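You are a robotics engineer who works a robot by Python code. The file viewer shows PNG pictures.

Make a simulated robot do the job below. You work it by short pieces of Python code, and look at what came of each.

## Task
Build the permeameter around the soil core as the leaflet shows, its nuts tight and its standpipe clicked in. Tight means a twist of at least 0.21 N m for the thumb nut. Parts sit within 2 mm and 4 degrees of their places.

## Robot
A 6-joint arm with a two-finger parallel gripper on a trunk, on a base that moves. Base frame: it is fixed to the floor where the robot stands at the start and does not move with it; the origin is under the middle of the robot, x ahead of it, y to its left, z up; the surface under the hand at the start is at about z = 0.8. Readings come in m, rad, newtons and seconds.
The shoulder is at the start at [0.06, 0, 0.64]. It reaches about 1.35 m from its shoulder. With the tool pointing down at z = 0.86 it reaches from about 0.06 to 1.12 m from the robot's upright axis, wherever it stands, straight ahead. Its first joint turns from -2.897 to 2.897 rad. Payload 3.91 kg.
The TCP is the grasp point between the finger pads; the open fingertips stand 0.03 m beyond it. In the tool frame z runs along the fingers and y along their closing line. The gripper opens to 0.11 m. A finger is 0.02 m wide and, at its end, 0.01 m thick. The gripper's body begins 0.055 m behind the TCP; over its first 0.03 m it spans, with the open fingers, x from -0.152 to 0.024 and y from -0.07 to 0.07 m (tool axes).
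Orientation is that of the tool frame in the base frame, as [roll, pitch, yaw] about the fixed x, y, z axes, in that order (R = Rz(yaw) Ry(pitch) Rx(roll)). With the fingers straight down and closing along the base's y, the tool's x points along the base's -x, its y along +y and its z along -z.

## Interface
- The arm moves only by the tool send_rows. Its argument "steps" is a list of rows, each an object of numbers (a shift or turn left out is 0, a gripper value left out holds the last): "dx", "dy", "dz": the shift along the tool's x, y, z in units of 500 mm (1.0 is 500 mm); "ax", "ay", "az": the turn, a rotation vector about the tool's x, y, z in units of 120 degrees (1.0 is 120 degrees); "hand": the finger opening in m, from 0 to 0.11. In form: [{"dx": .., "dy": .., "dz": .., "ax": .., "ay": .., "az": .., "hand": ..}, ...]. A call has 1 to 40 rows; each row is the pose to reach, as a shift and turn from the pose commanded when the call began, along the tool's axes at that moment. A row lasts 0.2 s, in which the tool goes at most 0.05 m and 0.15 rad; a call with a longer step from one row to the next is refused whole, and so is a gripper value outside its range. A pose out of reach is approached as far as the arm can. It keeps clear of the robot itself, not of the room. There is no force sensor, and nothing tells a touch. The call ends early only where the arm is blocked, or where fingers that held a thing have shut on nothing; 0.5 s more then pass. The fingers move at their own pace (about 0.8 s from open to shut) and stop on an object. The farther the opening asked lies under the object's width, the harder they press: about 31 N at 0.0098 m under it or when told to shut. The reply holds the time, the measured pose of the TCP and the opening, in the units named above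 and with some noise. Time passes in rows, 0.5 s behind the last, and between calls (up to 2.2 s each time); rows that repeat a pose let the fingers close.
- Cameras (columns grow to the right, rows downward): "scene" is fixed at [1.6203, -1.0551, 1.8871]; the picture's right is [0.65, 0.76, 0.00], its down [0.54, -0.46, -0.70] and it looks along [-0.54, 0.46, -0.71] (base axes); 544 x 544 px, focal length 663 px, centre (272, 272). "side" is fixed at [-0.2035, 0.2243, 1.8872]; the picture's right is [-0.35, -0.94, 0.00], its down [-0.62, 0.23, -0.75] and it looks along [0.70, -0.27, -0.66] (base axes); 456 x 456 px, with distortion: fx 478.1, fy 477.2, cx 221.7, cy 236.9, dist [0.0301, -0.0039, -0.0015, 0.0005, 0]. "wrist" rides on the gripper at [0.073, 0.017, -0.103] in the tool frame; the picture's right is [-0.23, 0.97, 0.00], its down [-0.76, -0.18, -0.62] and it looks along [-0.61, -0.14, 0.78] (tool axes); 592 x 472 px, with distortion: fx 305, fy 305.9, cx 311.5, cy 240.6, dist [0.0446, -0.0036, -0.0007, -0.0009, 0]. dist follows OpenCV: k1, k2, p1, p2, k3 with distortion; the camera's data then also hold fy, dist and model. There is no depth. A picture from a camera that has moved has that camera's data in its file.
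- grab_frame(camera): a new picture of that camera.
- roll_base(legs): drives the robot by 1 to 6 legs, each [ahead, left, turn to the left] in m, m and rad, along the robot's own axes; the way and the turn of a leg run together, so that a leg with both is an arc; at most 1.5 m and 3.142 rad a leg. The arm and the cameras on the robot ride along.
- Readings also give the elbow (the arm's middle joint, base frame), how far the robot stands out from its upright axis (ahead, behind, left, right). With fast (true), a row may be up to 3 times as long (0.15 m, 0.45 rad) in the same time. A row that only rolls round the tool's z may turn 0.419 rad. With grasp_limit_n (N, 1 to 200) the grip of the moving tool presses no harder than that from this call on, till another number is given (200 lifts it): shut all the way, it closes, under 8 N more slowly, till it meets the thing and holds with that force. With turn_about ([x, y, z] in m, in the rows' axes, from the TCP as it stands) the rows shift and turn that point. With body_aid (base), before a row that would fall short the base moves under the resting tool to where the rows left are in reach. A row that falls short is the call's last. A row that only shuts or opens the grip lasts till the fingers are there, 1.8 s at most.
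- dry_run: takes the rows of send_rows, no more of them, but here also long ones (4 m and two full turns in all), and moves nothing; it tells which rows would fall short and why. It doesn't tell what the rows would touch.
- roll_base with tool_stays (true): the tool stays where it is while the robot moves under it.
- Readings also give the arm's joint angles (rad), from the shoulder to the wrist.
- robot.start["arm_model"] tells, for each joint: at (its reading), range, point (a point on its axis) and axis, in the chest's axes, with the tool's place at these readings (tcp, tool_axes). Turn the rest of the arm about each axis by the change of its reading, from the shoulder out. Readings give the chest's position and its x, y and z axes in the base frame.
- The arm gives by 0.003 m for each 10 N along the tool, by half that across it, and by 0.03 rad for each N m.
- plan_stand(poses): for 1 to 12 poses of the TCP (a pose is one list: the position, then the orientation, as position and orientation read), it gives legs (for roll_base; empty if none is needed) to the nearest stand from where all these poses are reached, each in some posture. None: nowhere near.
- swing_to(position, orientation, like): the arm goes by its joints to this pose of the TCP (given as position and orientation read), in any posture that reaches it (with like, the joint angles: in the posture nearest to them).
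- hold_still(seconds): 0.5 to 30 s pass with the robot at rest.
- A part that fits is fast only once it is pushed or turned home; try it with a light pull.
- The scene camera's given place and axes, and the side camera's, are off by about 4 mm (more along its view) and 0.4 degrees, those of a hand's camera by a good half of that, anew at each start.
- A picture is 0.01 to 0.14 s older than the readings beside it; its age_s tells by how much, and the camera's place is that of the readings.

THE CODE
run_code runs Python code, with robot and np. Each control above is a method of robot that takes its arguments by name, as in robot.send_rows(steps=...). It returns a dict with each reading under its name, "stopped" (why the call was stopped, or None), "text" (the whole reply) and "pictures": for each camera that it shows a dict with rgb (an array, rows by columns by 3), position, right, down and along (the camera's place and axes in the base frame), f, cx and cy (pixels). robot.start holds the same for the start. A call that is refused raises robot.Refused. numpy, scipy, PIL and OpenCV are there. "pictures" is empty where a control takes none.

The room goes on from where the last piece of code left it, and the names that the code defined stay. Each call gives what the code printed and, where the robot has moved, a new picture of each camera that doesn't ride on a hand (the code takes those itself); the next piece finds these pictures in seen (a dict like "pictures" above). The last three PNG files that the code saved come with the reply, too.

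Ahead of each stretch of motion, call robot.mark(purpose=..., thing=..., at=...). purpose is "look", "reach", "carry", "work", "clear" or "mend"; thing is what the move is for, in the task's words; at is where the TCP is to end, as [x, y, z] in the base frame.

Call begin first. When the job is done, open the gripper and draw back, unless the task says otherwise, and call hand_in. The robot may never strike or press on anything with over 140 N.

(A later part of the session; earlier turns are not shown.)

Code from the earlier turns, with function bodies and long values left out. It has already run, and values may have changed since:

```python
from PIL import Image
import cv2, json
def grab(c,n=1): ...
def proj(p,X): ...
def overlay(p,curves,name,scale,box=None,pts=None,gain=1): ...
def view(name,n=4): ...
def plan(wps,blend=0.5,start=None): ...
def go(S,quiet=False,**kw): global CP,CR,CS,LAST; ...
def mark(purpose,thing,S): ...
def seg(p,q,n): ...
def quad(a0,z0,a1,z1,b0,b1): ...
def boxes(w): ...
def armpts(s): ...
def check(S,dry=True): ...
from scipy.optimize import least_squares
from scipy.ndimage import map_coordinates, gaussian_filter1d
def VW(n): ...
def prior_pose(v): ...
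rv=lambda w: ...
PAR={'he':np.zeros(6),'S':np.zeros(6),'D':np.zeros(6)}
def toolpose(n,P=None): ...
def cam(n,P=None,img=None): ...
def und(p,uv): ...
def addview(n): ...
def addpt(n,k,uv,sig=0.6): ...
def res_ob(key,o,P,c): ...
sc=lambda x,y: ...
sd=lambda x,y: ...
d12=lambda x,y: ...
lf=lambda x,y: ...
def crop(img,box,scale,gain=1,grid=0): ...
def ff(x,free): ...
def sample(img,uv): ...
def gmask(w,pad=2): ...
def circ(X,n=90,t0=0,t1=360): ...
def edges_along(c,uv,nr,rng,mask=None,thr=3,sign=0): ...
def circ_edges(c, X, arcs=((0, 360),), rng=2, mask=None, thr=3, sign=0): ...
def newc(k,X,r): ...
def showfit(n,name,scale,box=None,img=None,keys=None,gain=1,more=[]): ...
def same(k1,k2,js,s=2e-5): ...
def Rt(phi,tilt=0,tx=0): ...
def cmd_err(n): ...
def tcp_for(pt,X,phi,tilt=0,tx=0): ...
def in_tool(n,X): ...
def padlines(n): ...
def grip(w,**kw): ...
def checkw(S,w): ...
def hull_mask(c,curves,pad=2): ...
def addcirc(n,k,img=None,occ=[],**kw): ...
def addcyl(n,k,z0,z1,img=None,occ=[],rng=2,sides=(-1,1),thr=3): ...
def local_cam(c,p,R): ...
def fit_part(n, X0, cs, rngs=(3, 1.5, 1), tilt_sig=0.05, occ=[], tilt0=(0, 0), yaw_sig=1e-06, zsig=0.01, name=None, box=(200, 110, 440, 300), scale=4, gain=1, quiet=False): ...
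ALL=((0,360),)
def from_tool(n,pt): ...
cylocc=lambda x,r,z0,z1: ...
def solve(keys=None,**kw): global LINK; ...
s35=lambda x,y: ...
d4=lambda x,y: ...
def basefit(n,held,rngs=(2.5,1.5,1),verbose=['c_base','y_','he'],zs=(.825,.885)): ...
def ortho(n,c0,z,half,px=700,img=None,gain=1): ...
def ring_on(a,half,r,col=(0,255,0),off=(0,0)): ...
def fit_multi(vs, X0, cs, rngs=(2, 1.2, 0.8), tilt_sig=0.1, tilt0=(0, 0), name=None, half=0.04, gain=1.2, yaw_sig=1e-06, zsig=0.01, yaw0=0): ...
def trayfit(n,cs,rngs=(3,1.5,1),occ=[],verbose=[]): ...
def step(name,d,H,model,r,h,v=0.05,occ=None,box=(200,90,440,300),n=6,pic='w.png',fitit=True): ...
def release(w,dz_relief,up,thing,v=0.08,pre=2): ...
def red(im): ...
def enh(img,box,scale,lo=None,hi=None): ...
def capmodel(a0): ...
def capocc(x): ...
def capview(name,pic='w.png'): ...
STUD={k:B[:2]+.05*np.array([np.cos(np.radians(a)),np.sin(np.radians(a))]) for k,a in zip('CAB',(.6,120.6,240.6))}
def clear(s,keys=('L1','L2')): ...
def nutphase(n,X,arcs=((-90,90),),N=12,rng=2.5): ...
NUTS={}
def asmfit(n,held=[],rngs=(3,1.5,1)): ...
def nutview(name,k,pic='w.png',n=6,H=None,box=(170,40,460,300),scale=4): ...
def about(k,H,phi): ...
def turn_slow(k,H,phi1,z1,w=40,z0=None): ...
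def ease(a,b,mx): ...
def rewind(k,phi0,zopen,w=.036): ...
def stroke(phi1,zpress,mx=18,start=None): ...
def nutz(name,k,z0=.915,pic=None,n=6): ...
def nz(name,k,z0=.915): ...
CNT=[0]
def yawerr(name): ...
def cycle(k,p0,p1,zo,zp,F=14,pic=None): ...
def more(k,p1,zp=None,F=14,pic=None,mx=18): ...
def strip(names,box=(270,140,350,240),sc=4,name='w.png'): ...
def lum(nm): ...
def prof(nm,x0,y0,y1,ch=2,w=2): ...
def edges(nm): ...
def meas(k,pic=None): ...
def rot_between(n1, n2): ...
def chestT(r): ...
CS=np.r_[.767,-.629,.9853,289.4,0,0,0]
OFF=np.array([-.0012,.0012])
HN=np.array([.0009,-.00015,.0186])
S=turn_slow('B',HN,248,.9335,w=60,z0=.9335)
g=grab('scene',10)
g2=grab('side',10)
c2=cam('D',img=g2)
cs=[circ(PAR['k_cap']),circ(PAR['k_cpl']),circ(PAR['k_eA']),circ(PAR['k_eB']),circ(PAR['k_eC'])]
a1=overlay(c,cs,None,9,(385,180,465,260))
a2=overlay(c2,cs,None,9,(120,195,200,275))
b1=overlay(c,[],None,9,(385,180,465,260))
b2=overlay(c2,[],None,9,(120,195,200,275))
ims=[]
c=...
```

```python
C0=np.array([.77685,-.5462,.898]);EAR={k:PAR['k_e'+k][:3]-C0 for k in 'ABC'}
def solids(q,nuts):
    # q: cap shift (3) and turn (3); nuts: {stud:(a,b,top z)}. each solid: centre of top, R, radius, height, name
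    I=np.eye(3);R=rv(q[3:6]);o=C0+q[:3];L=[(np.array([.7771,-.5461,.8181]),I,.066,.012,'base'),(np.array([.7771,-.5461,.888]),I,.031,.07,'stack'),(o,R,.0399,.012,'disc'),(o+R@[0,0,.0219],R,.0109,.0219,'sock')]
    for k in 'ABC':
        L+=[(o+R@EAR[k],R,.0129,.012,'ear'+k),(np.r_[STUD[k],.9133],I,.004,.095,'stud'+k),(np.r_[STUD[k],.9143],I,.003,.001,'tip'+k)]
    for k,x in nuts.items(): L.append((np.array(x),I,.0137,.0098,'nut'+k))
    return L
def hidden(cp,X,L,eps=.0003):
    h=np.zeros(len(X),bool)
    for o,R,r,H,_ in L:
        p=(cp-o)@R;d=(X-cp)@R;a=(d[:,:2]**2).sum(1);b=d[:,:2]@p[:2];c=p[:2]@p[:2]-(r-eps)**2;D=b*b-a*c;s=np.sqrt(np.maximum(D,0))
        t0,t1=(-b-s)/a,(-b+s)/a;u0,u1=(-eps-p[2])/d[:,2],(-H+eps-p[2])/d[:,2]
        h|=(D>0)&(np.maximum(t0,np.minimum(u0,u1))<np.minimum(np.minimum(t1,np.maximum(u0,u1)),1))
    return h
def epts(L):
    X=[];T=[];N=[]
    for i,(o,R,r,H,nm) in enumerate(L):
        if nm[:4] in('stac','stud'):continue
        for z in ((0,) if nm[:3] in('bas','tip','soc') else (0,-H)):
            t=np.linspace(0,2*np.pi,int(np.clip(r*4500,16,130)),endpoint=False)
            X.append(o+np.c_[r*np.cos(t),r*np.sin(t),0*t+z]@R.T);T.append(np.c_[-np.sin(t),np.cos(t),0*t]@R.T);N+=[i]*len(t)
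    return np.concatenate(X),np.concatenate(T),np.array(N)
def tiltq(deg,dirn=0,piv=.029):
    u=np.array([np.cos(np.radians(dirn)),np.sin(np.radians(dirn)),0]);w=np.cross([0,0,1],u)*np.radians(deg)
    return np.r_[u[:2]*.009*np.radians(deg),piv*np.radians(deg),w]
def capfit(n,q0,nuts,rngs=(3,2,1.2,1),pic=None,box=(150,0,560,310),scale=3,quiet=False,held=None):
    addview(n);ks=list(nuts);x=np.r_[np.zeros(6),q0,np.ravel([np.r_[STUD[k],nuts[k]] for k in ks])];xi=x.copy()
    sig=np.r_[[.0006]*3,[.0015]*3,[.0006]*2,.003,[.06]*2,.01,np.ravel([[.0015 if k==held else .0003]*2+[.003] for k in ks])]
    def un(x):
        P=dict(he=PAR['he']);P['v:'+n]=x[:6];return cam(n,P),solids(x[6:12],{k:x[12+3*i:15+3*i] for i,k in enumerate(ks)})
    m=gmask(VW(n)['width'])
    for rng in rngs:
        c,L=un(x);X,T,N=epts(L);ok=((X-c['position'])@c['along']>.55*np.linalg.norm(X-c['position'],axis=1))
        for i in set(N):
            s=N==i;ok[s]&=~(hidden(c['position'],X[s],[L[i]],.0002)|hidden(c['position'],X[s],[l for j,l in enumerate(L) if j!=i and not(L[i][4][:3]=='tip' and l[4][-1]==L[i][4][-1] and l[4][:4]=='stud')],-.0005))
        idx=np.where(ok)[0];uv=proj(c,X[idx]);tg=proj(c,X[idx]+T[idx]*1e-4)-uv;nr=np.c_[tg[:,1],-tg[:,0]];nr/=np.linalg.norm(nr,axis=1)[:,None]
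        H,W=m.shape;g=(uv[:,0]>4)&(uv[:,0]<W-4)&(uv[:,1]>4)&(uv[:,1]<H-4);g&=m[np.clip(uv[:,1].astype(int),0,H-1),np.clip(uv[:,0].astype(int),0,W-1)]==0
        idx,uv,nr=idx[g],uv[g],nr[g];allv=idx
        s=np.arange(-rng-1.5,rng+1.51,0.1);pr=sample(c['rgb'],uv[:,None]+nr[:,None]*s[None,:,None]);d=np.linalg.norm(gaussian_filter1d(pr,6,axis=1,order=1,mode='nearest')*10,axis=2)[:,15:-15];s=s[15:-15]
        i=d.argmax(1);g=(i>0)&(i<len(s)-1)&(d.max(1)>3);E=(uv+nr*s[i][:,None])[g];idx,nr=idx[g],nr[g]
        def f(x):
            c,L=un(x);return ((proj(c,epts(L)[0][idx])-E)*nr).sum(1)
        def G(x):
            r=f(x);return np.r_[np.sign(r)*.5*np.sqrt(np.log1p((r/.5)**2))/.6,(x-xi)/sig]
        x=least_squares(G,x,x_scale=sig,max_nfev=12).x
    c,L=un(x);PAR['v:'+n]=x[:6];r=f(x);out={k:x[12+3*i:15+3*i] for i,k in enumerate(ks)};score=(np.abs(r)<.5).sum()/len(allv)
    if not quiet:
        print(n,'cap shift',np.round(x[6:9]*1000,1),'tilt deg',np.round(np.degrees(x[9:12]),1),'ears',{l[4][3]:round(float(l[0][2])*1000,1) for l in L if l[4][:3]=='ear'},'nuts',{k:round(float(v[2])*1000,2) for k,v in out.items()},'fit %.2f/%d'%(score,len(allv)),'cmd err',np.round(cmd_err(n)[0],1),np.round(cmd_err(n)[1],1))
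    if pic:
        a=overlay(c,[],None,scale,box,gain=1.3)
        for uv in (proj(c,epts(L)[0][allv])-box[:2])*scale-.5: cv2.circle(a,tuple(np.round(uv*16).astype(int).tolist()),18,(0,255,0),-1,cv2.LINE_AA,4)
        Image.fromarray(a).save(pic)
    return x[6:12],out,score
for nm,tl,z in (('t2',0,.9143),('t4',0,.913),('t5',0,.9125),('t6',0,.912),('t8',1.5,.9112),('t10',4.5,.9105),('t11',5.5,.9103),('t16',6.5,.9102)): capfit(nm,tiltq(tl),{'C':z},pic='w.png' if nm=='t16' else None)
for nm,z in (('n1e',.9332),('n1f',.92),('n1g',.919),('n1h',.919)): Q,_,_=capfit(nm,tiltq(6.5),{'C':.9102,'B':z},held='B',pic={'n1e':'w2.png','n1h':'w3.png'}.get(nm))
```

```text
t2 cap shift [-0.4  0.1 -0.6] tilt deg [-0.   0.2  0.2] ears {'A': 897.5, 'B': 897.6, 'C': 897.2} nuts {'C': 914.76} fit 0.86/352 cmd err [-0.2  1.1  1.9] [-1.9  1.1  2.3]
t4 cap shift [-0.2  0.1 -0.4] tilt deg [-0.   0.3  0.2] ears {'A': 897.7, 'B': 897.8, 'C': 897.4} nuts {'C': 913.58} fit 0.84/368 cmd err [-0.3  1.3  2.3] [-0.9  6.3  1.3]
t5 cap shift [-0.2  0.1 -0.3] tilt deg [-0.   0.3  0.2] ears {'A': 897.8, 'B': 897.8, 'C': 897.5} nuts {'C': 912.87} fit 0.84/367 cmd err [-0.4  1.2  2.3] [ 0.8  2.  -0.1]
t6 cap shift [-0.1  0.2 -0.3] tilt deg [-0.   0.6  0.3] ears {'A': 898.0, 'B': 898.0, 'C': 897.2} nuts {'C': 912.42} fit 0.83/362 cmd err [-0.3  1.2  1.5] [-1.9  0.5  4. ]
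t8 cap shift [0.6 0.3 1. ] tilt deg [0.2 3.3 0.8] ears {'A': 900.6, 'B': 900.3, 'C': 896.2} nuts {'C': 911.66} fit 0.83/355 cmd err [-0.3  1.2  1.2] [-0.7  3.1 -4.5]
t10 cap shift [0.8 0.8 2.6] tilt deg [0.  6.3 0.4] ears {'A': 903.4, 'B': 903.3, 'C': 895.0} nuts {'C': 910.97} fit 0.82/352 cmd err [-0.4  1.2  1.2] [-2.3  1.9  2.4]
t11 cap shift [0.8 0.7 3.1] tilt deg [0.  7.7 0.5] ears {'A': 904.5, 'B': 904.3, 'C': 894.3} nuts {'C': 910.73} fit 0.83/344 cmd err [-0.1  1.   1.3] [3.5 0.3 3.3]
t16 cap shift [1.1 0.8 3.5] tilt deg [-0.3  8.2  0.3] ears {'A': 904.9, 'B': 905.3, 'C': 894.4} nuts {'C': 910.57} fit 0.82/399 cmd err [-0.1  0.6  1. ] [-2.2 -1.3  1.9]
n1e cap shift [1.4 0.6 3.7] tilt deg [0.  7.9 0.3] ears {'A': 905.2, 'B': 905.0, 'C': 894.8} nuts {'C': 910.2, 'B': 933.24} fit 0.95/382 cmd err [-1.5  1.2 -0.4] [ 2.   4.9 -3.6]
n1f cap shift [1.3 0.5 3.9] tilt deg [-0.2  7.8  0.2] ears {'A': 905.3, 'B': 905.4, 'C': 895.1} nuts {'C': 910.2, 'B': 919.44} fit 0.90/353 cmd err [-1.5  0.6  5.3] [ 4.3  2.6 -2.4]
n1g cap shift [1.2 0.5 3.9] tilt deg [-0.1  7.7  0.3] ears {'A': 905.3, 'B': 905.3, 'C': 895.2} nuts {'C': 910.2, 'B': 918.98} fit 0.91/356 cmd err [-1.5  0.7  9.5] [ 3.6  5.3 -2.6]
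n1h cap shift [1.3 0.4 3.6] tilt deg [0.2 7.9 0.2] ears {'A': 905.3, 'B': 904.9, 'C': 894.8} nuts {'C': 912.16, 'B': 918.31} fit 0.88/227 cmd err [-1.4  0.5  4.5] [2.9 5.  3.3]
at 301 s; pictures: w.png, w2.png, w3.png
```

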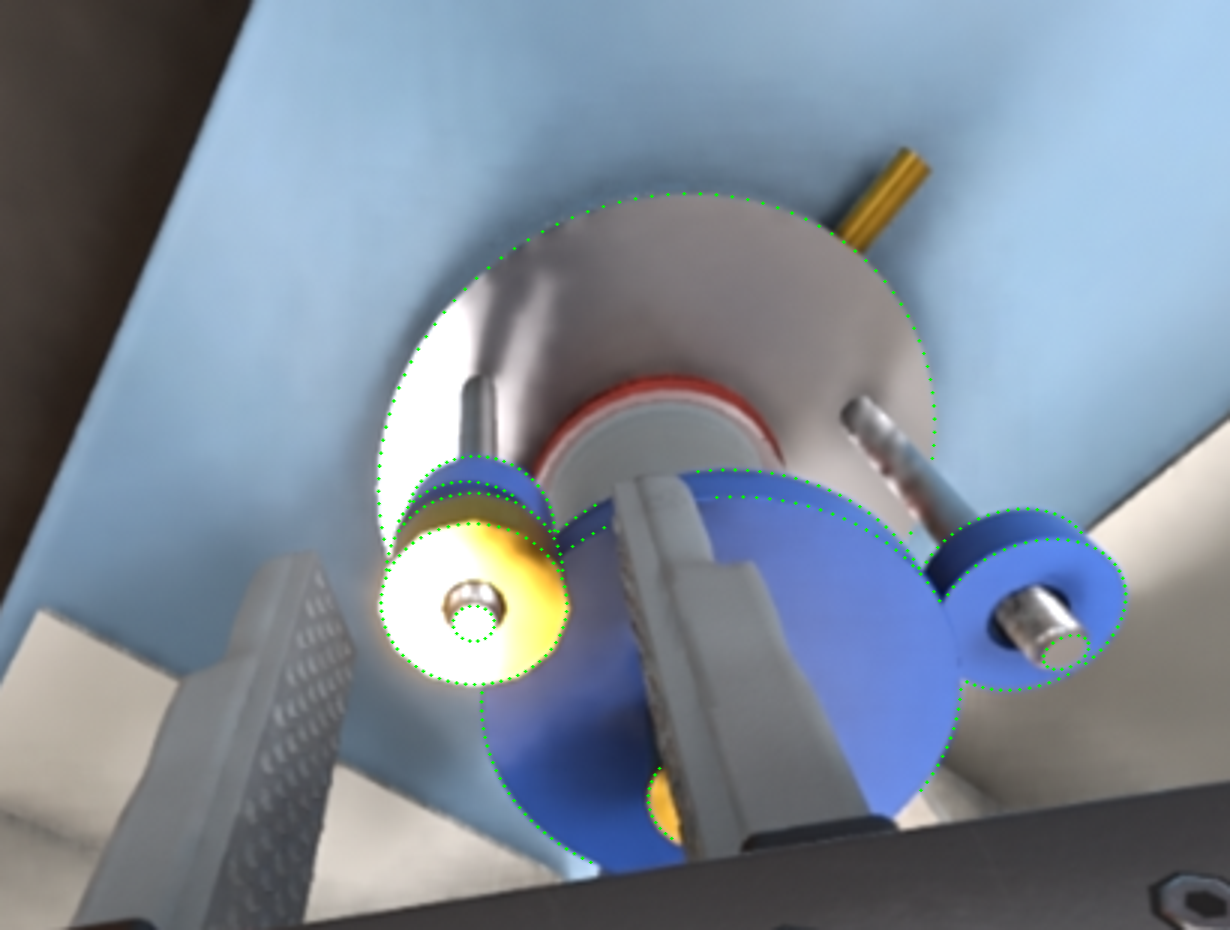

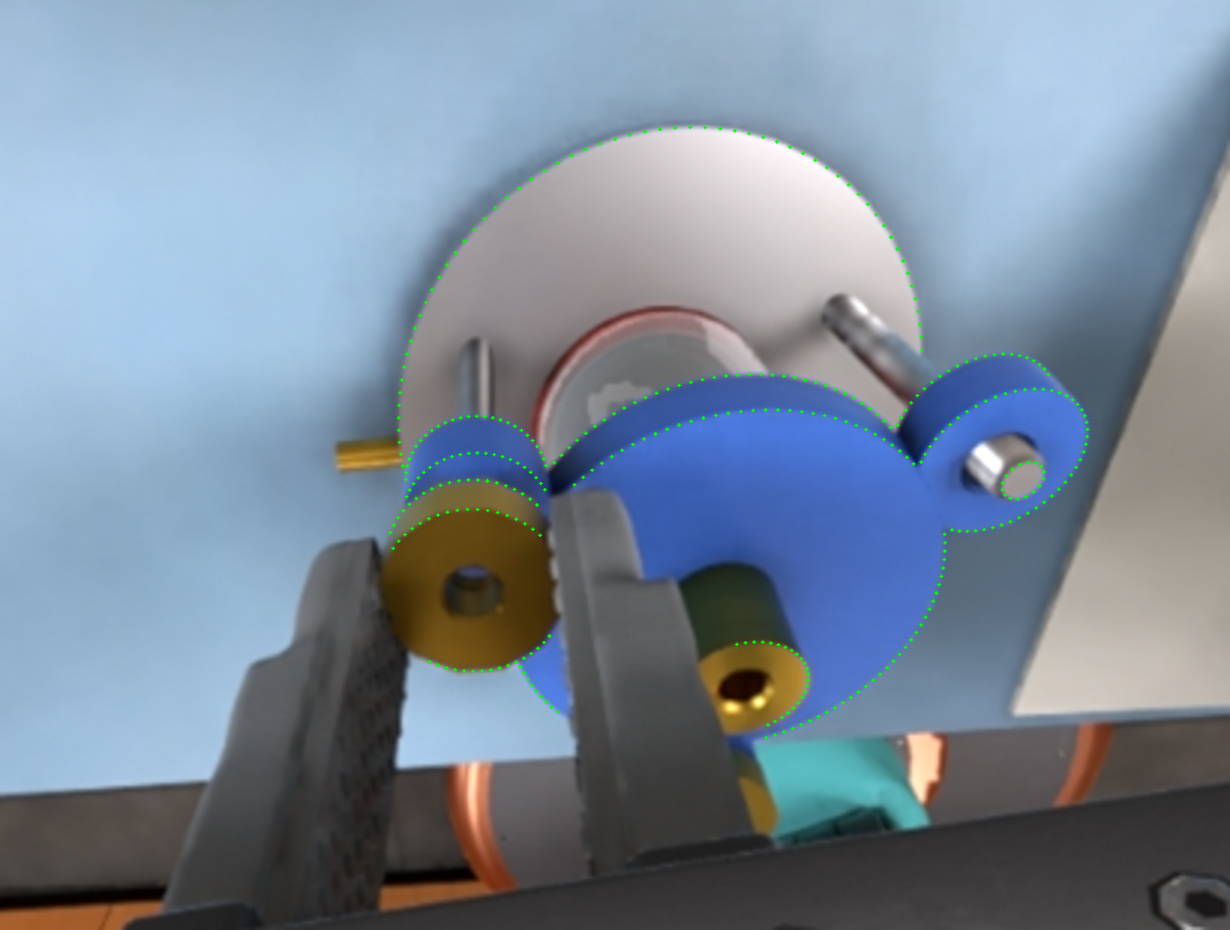

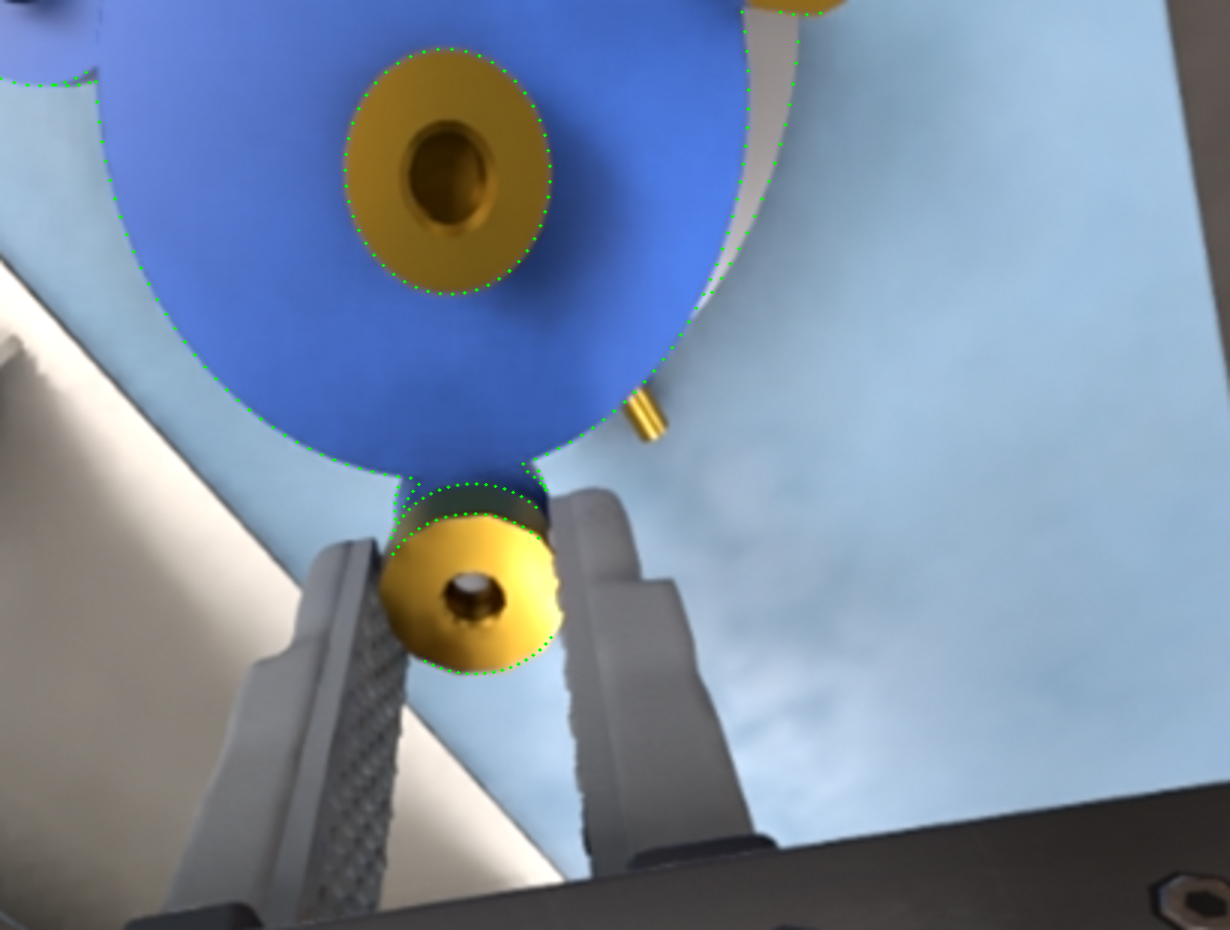

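```python
NUTS['B']=.919
S=np.array([CS.copy(),CS.copy()]);S[:,2]=.9365;S[1,5]=.038
c=STUD['C']-OFF
S=np.r_[S,plan([dict(z=.968,v=.08),dict(a=c[0],b=c[1],phi=235,v=.15),dict(phi=150,w=42),dict(phi=138.6,z=.945,v=.06)],blend=.4,start=S[-1])]
check(S);mark('mend','thumb nut',S);go(S)
view('m1',6);Q,N_,_=capfit('m1',tiltq(7.8),{'C':.9105,'B':.919},held='B',pic='w.png')
```

```text
21 rows {'L2': (0.033, 'cop', 3), 'L1': (0.041, 'cop', 20), 'pipe': (0.397, 'cop', 2)} maxL 0.727 j6 [-44.  64.] every row is in reach
t 306.2 cmd [  0.8283  -0.5468   0.945  138.6      0.       0.038 ] err mm [-0.8  0.4  1.7] mrad [1.1 0.4 5.1] w 0.0383 [-0.262, -0.288, 0.0, 2.066, 0.0, 1.361, 1.11]
m1 cap shift [1.1 0.7 3.3] tilt deg [-0.1  8.3  0.4] ears {'A': 904.9, 'B': 905.0, 'C': 894.1} nuts {'C': 910.62, 'B': 920.25} fit 0.74/480 cmd err [-1.5 -0.3  2.5] [-0.5 -1.3  4.6]
at 306 s; pictures: scene, side, w.png
```

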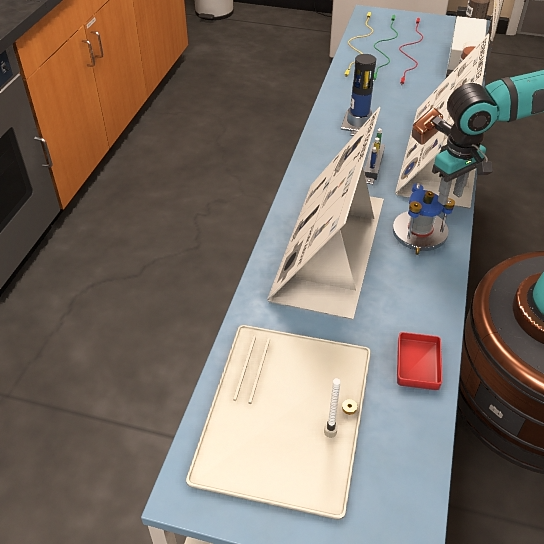

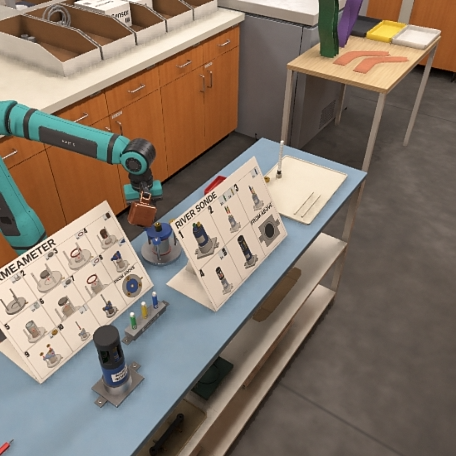

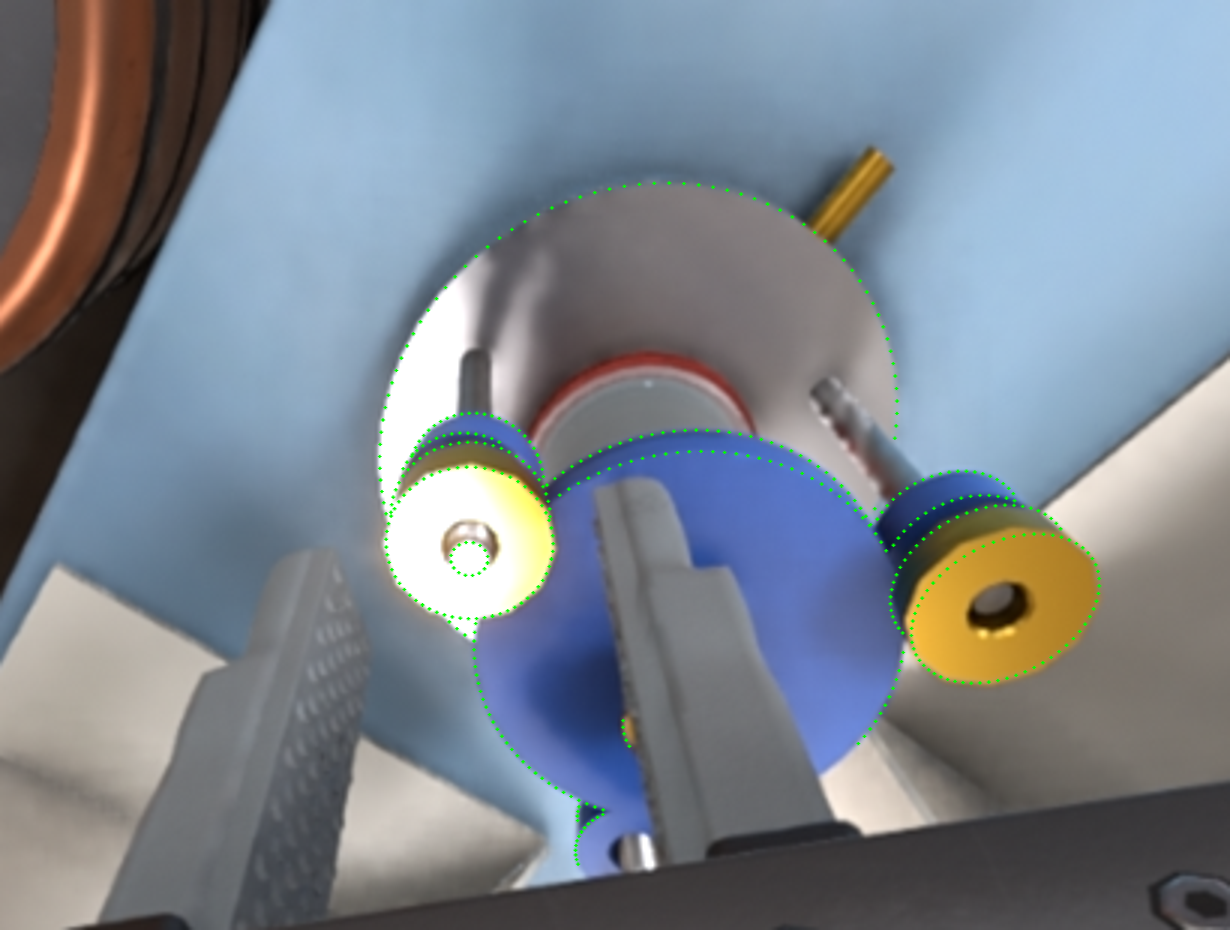

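```python
OFF=np.array([-.0012,.0003]);c=STUD['C']-OFF
S=plan([dict(a=c[0],b=c[1],z=.9268,v=.05)],blend=.3);s=S[-1].copy();s[5]=0;S=np.r_[S,S[-1:],[s]]
def turnrows(s,phi1,z1,mx=18,first=()):
    out=[];ph0,z0=s[3],s[2];phs=list(first)+list(ease(first[-1] if first else ph0,phi1,mx))
    for ph in phs: t=s.copy();t[3]=ph;out.append(t)
    return np.array(out)
S=np.r_[S,turnrows(s,368.6,.9268,first=(142,148))]
check(S);mark('mend','thumb nut',S);go(S,grasp_limit_n=200)
view('m2',6);Q,N_,_=capfit('m2',tiltq(4.8),{'C':.9113,'B':.917},held='B',pic='w.png')
```

```text
22 rows {'L2': (0.044, 'cop', 9), 'L1': (0.016, 'cam', 16), 'pipe': (0.456, 'cop', 13)} maxL 0.659 j6 [-166.   64.] would fall short: row 19, 20, 21, 22 (row 19: joint 6 at its end (1 is at the shoulder); short by 0.002 m and 1.1 rad; another posture of the arm reaches the last pose; with body_aid the robot looks for a place from which the rows are in reach)
t 311.4 cmd [  0.8283  -0.5459   0.9268 368.6      0.       0.    ] err mm [-1.1  0.6  1.8] mrad [-4.8  1.3  2.1] w 0.0251 [-0.258, -0.286, 0.0, 2.1, 0.003, 1.325, -2.906]
m2 cap shift [0.9 0.5 1.8] tilt deg [ 0.4  4.8 -0.4] ears {'A': 902.2, 'B': 901.6, 'C': 895.6} nuts {'C': 910.17, 'B': 915.9} fit 0.89/245 cmd err [-1.2  0.5  2.6] [-4.4  1.5  1.6]
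at 311 s; pictures: scene, side, w.png
```

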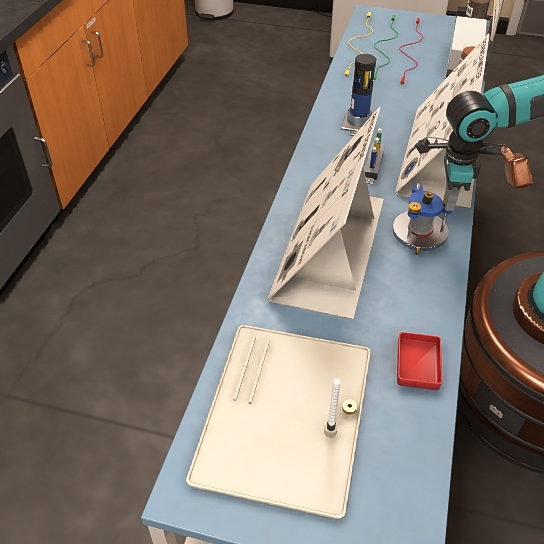

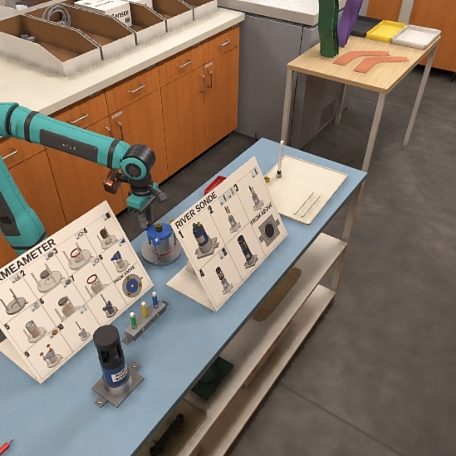

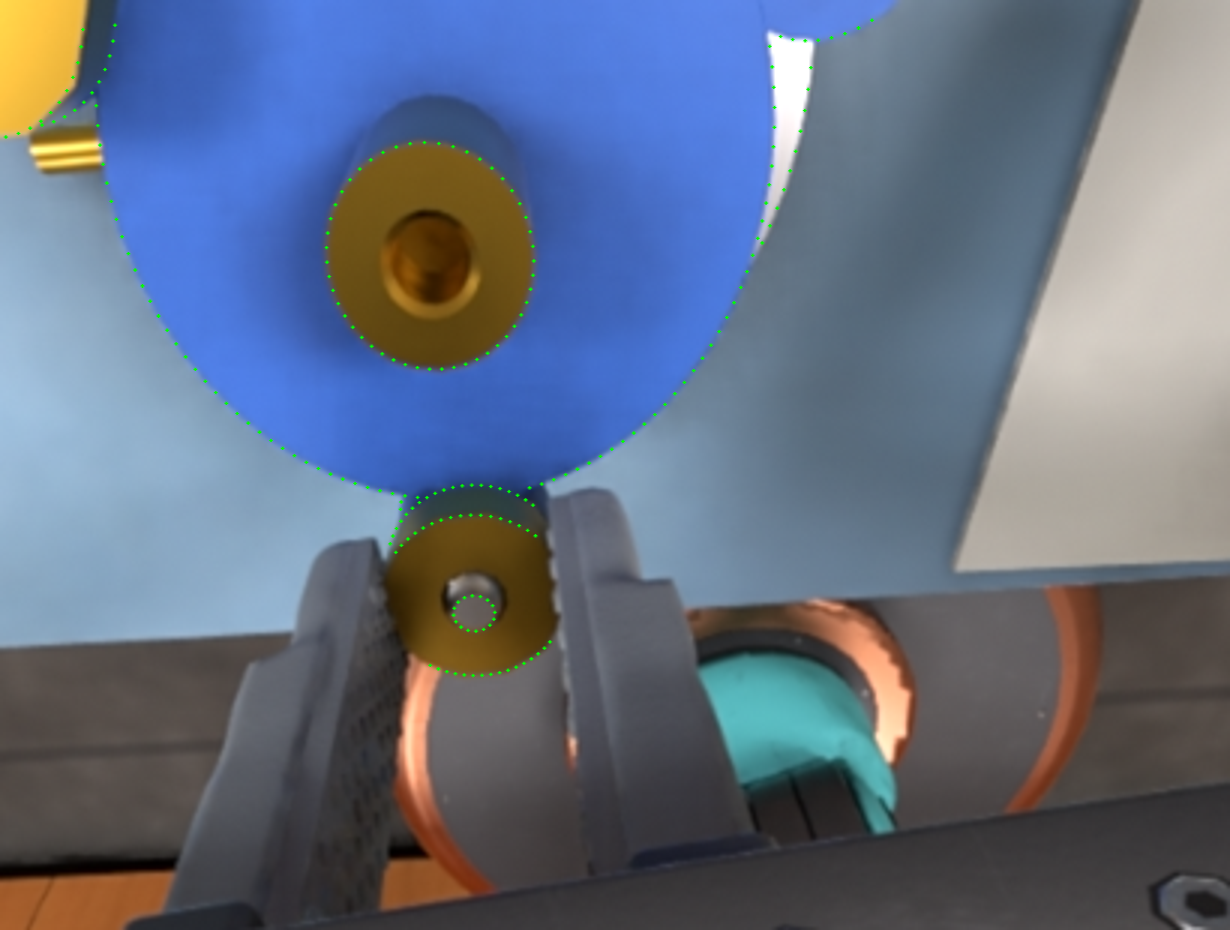

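```python
def cyc(k,p0,p1,zo,zp=None,w=.036,start=None,mx=20):
    s=(CS if start is None else start).copy();S=[];zp=zo if zp is None else zp
    if abs(s[2]-zo)>.0012: s[2]=zo;S.append(s.copy())
    s[5]=w;S.append(s.copy())
    c=STUD[k]-OFF;sg=np.sign(p0-s[3])
    if np.linalg.norm(c-s[:2])>1e-5 or abs(s[2]-zo)>1e-6: s[:2]=c;s[2]=zo;s[3]+=6*sg;S.append(s.copy())
    for ph in ease(s[3],p0,23): s[3]=ph;S.append(s.copy())
    S.append(s.copy());s[5]=0;S.append(s.copy())
    if abs(s[2]-zp)>1e-6: s[2]=zp;s[3]+=5*np.sign(p1-p0);S.append(s.copy())
    for ph in ease(s[3],p1,mx): s[3]=ph;S.append(s.copy())
    return np.array(S)
S=cyc('C',188.6,368.6,.9272);mark('mend','thumb nut',S);go(S,grasp_limit_n=16)
view('m3',6);Q,N_,_=capfit('m3',tiltq(2),{'C':.9115,'B':.915},held='B',pic='w.png')
```

```text
t 318.1 cmd [  0.8283  -0.5459   0.9272 368.6      0.       0.    ] err mm [-0.8  1.   1.8] mrad [-1.1 -3.2 -0.9] w 0.0253 [-0.258, -0.284, 0.0, 2.098, 0.002, 1.33, -2.902]
m3 cap shift [0.5 0.2 0.7] tilt deg [ 0.2  1.9 -0.7] ears {'A': 899.7, 'B': 899.4, 'C': 897.0} nuts {'C': 911.02, 'B': 916.4} fit 0.88/248 cmd err [-0.9  0.6  2.9] [-1.7 -2.7 -0.8]
at 318 s; pictures: scene, side, w.png
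```

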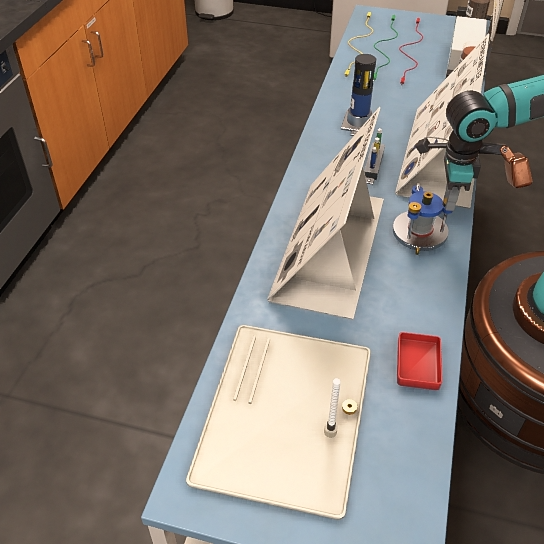

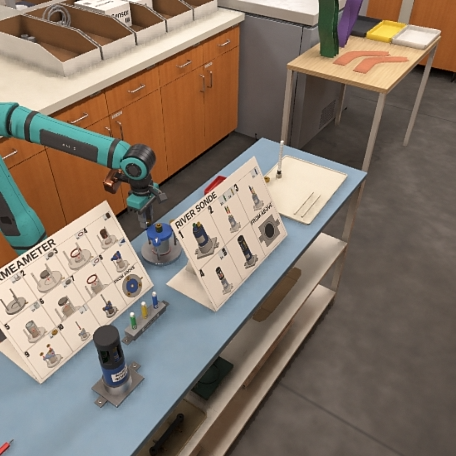

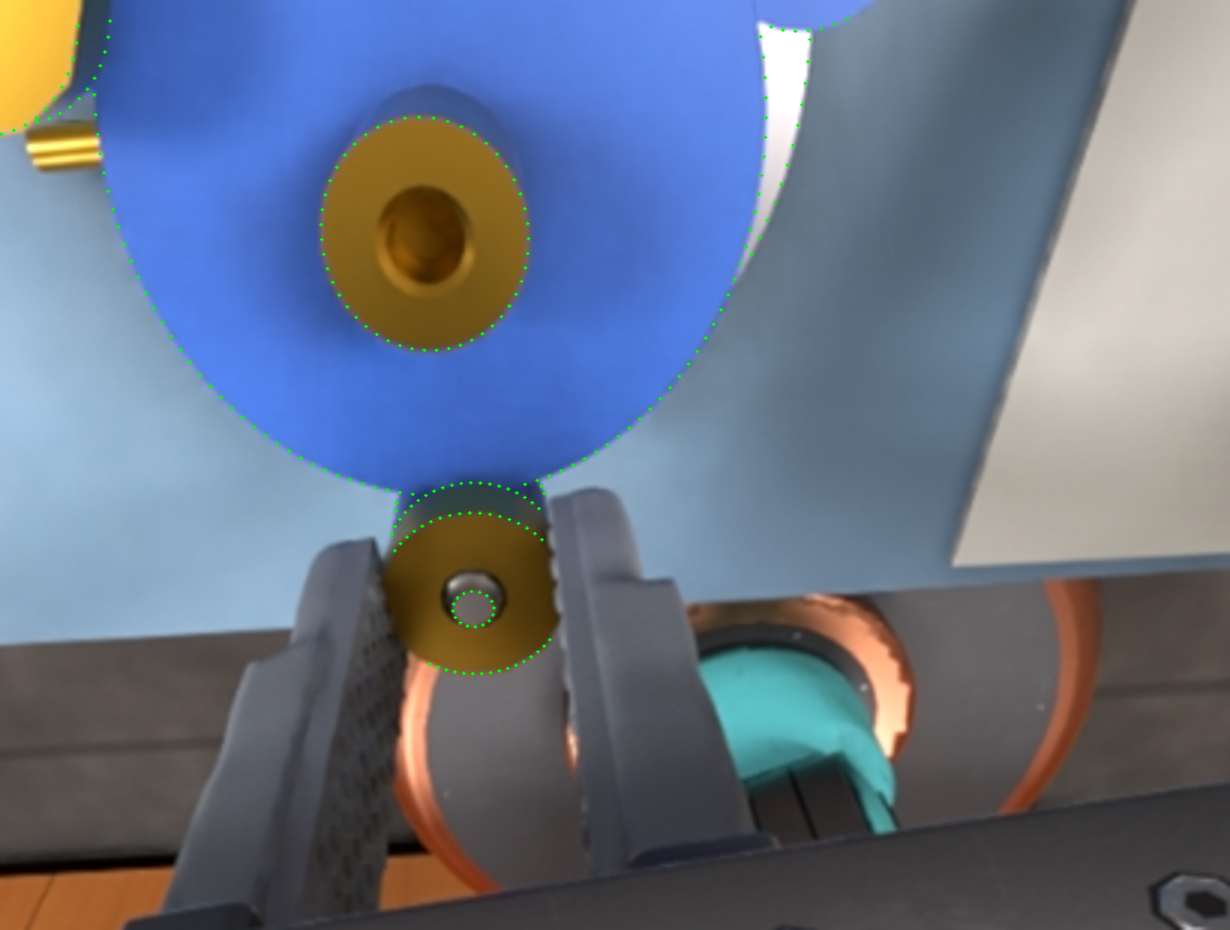

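```python
S=cyc('C',248.6,368.6,.9272);go(S)
view('m4',6);Q,N_,_=capfit('m4',tiltq(0.2),{'C':.9118,'B':.916},held='B',pic='w.png')
```

```text
t 324.1 cmd [  0.8283  -0.5459   0.9272 368.6      0.       0.    ] err mm [-0.1  1.9  3. ] mrad [ 2.  -2.7  3.1] w 0.0267 [-0.26, -0.283, 0.0, 2.094, 0.0, 1.332, -2.904]
m4 cap shift [-0.1 -0.1 -0.1] tilt deg [ 0.1  0.2 -0.3] ears {'A': 898.1, 'B': 898.0, 'C': 897.8} nuts {'C': 911.52, 'B': 915.82} fit 0.80/259 cmd err [-1.8  0.3  3.5] [ 1.2 -3.2  2.1]
at 324 s; pictures: scene, side, w.png
```

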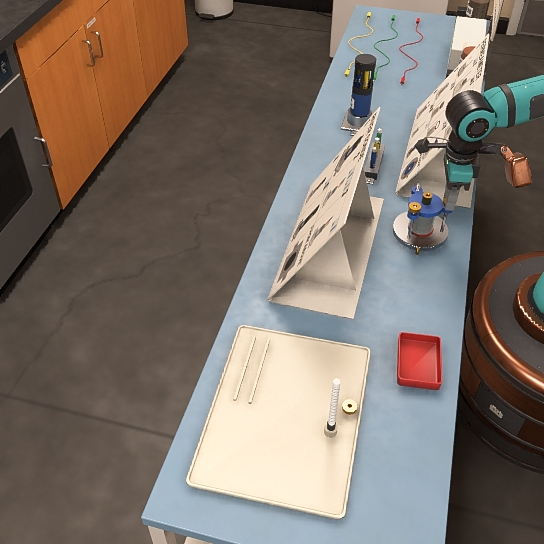

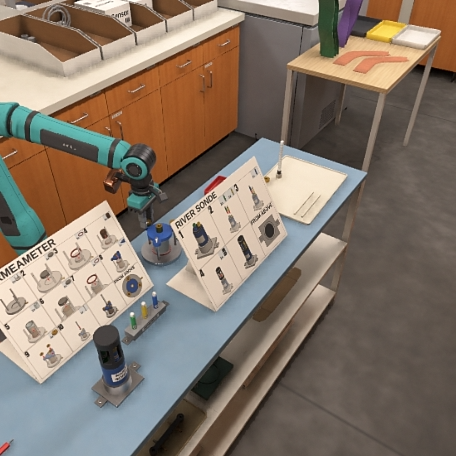

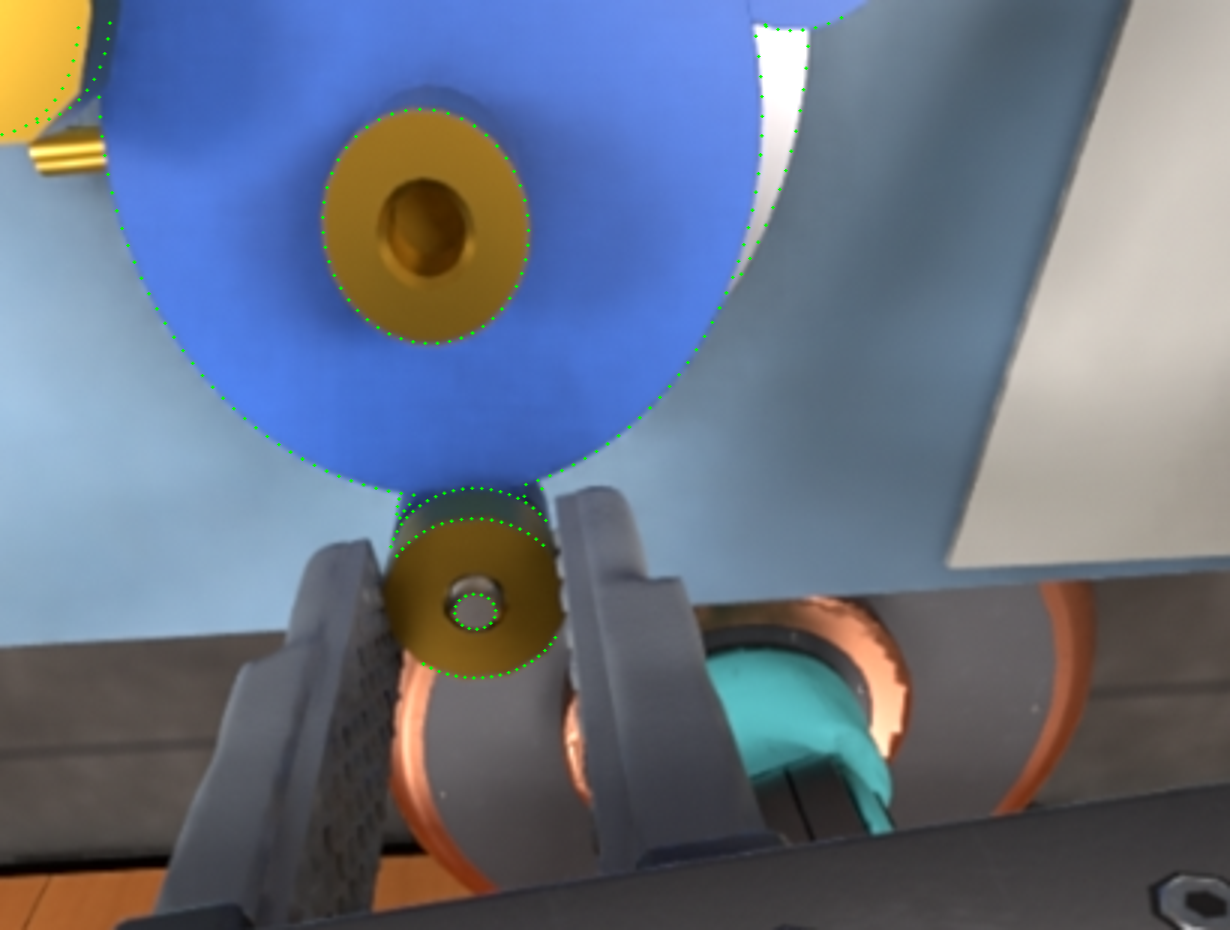

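```python
NUTS['C']=.912;NUTS['B']=.916
def hop(k,phi,z1,zup=.962,w=.038,pre=True):
    S=np.array([CS.copy()]);S[0,5]=w;c=STUD[k]-OFF
    return np.r_[S,plan([dict(z=zup,v=.08),dict(a=c[0],b=c[1],phi=phi,v=.13,w=42),dict(z=z1,v=.06)],blend=.4,start=S[-1])]
S=hop('B',368,.947);check(S);mark('reach','thumb nut',S);go(S)
view('b1',6);Q,N_,_=capfit('b1',tiltq(0),{'C':.912,'B':.916},held='B',pic='w.png');print(N_,nutphase('b1',N_['B'],arcs=ALL,rng=1.5))
```

```text
10 rows {'L2': (0.023, 'cam', 9), 'L1': (0.062, 'body', 2), 'pipe': (0.494, 'body', 9)} maxL 0.725 j6 [-166. -164.] every row is in reach
t 326.7 cmd [  0.7538  -0.59     0.947  368.       0.       0.038 ] err mm [-0.7  0.3  2.1] mrad [1.3 2.2 4.5] w 0.0381 [-0.286, -0.143, 0.0, 1.939, -0.003, 1.342, -2.869]
b1 cap shift [-0.2 -0.  -0.3] tilt deg [ 0.2  0.3 -0.2] ears {'A': 898.0, 'B': 897.7, 'C': 897.5} nuts {'C': 912.0, 'B': 915.63} fit 0.89/403 cmd err [-1.7  0.1  2.8] [0.9 1.6 3.9]
{'C': array([ 0.8271, -0.5456,  0.912 ]), 'B': array([ 0.7529, -0.5894,  0.9156])} [(12, np.float64(0.171), 29.6, np.float64(0.069))]
at 327 s; pictures: scene, side, w.png
```

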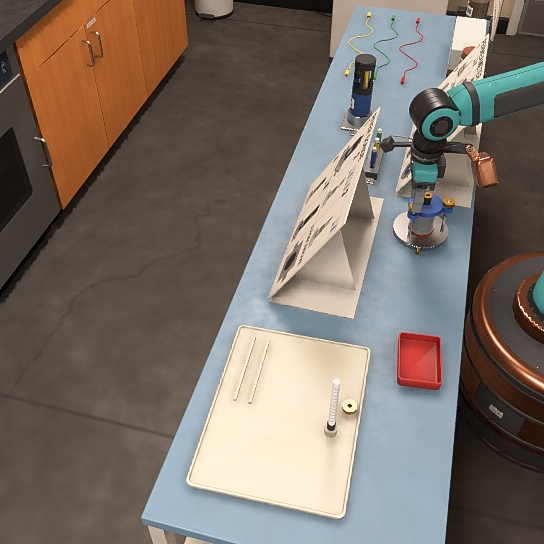

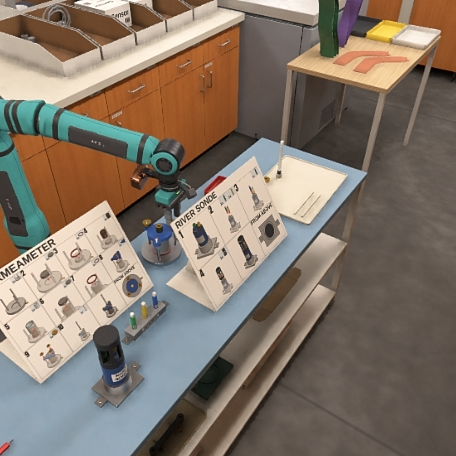

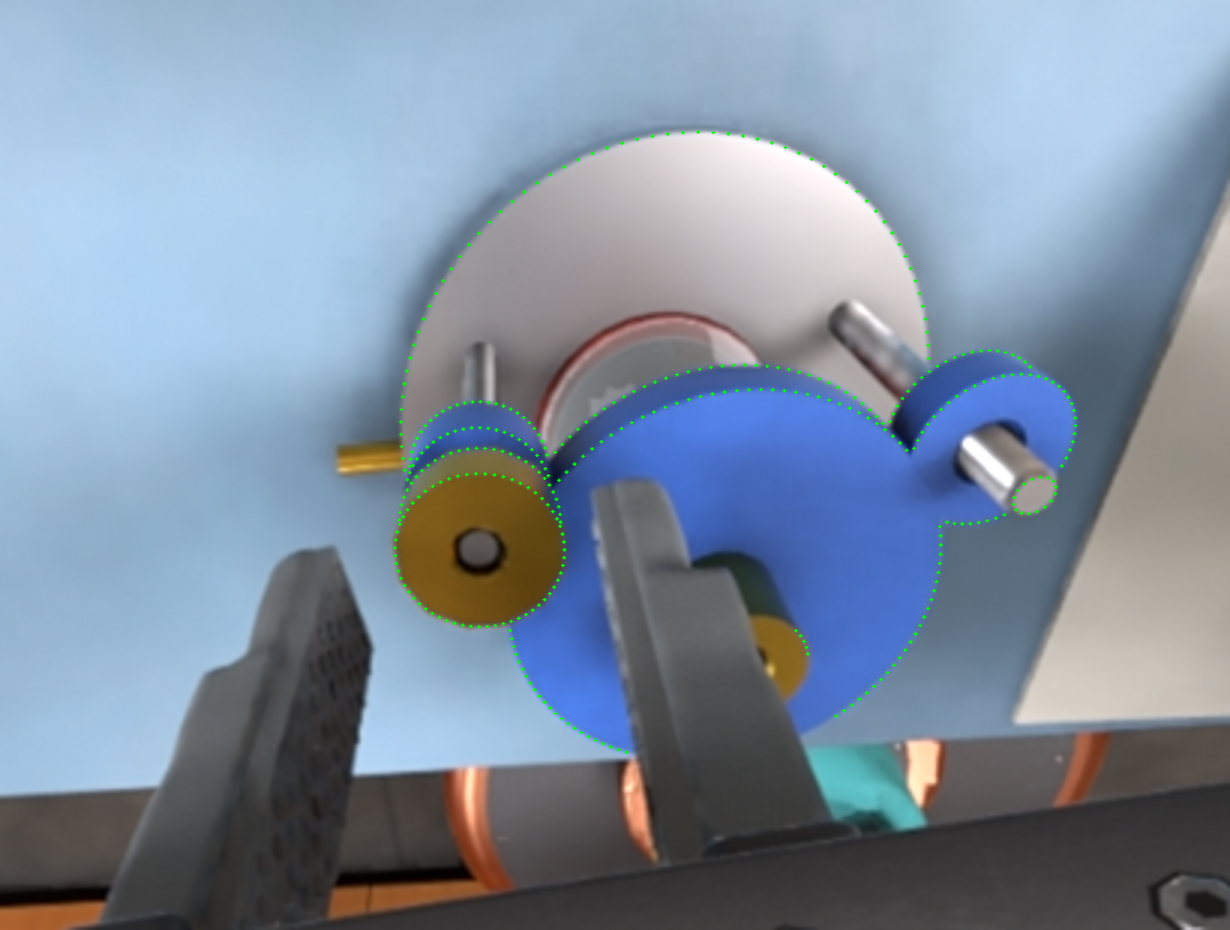

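```python
OFF=np.array([-.0013,.0002]);c=STUD['B']-OFF
S=plan([dict(a=c[0],b=c[1],z=.9305,phi=371,v=.05)],blend=.3);s=S[-1].copy();s[5]=0;S=np.r_[S,S[-1:],[s]];s=s.copy();s[2]=.928;s[3]-=4;S=np.r_[S,[s],turnrows(s,246,0)]
mark('work','thumb nut',S);go(S,grasp_limit_n=16)
TURN={'B':125}
def look(k,pic=None,n=5):
    global Q
    CNT[0]+=1;nm='t%d'%CNT[0];view(nm,n)
    Q,N_,sc=capfit(nm,Q*[1,1,1,1,1,0],dict(NUTS),pic=pic,rngs=(2.5,1.5,1));NUTS[k]=N_[k][2]
    ph=nutphase(nm,N_[k],arcs=ALL,rng=1.5)[0][2];print('    phase',ph,'rel',round((ph-CS[3]+15)%30-15,1));return nm
look('B')
S=cyc('B',371,246,.930,.928);go(S,quiet=True);TURN['B']+=125;look('B','w.png')
```

```text
t 331.6 cmd [  0.7539  -0.5899   0.928  246.       0.       0.    ] err mm [-2.1  0.1  4.4] mrad [ 3.1 -5.3  2.7] w 0.0264 [-0.284, -0.134, 0.0, 1.963, -0.002, 1.316, -0.74]
t17 cap shift [ 0.2  0.2 -0.2] tilt deg [-1.4  2.9  0.3] ears {'A': 898.0, 'B': 900.1, 'C': 895.2} nuts {'C': 915.07, 'B': 916.38} fit 0.67/241 cmd err [-1.3  0.8  4.3] [ 4.  -3.9  1.9]
    phase 22.2 rel -13.8
t 336.9 cmd [  0.7539  -0.5899   0.928  246.       0.       0.    ] err mm [-1.7  0.5  4.4] mrad [ 4.8 -1.5  3.7] w 0.027 
t18 cap shift [ 0.6  0.5 -0.2] tilt deg [-1.7  4.3  0.1] ears {'A': 898.4, 'B': 901.0, 'C': 894.1} nuts {'C': 912.45, 'B': 915.77} fit 0.62/245 cmd err [-1.   1.1  4.1] [ 5.7 -0.7  3.5]
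    phase 17.4 rel 11.4
at 337 s; pictures: scene, side, w.png
```

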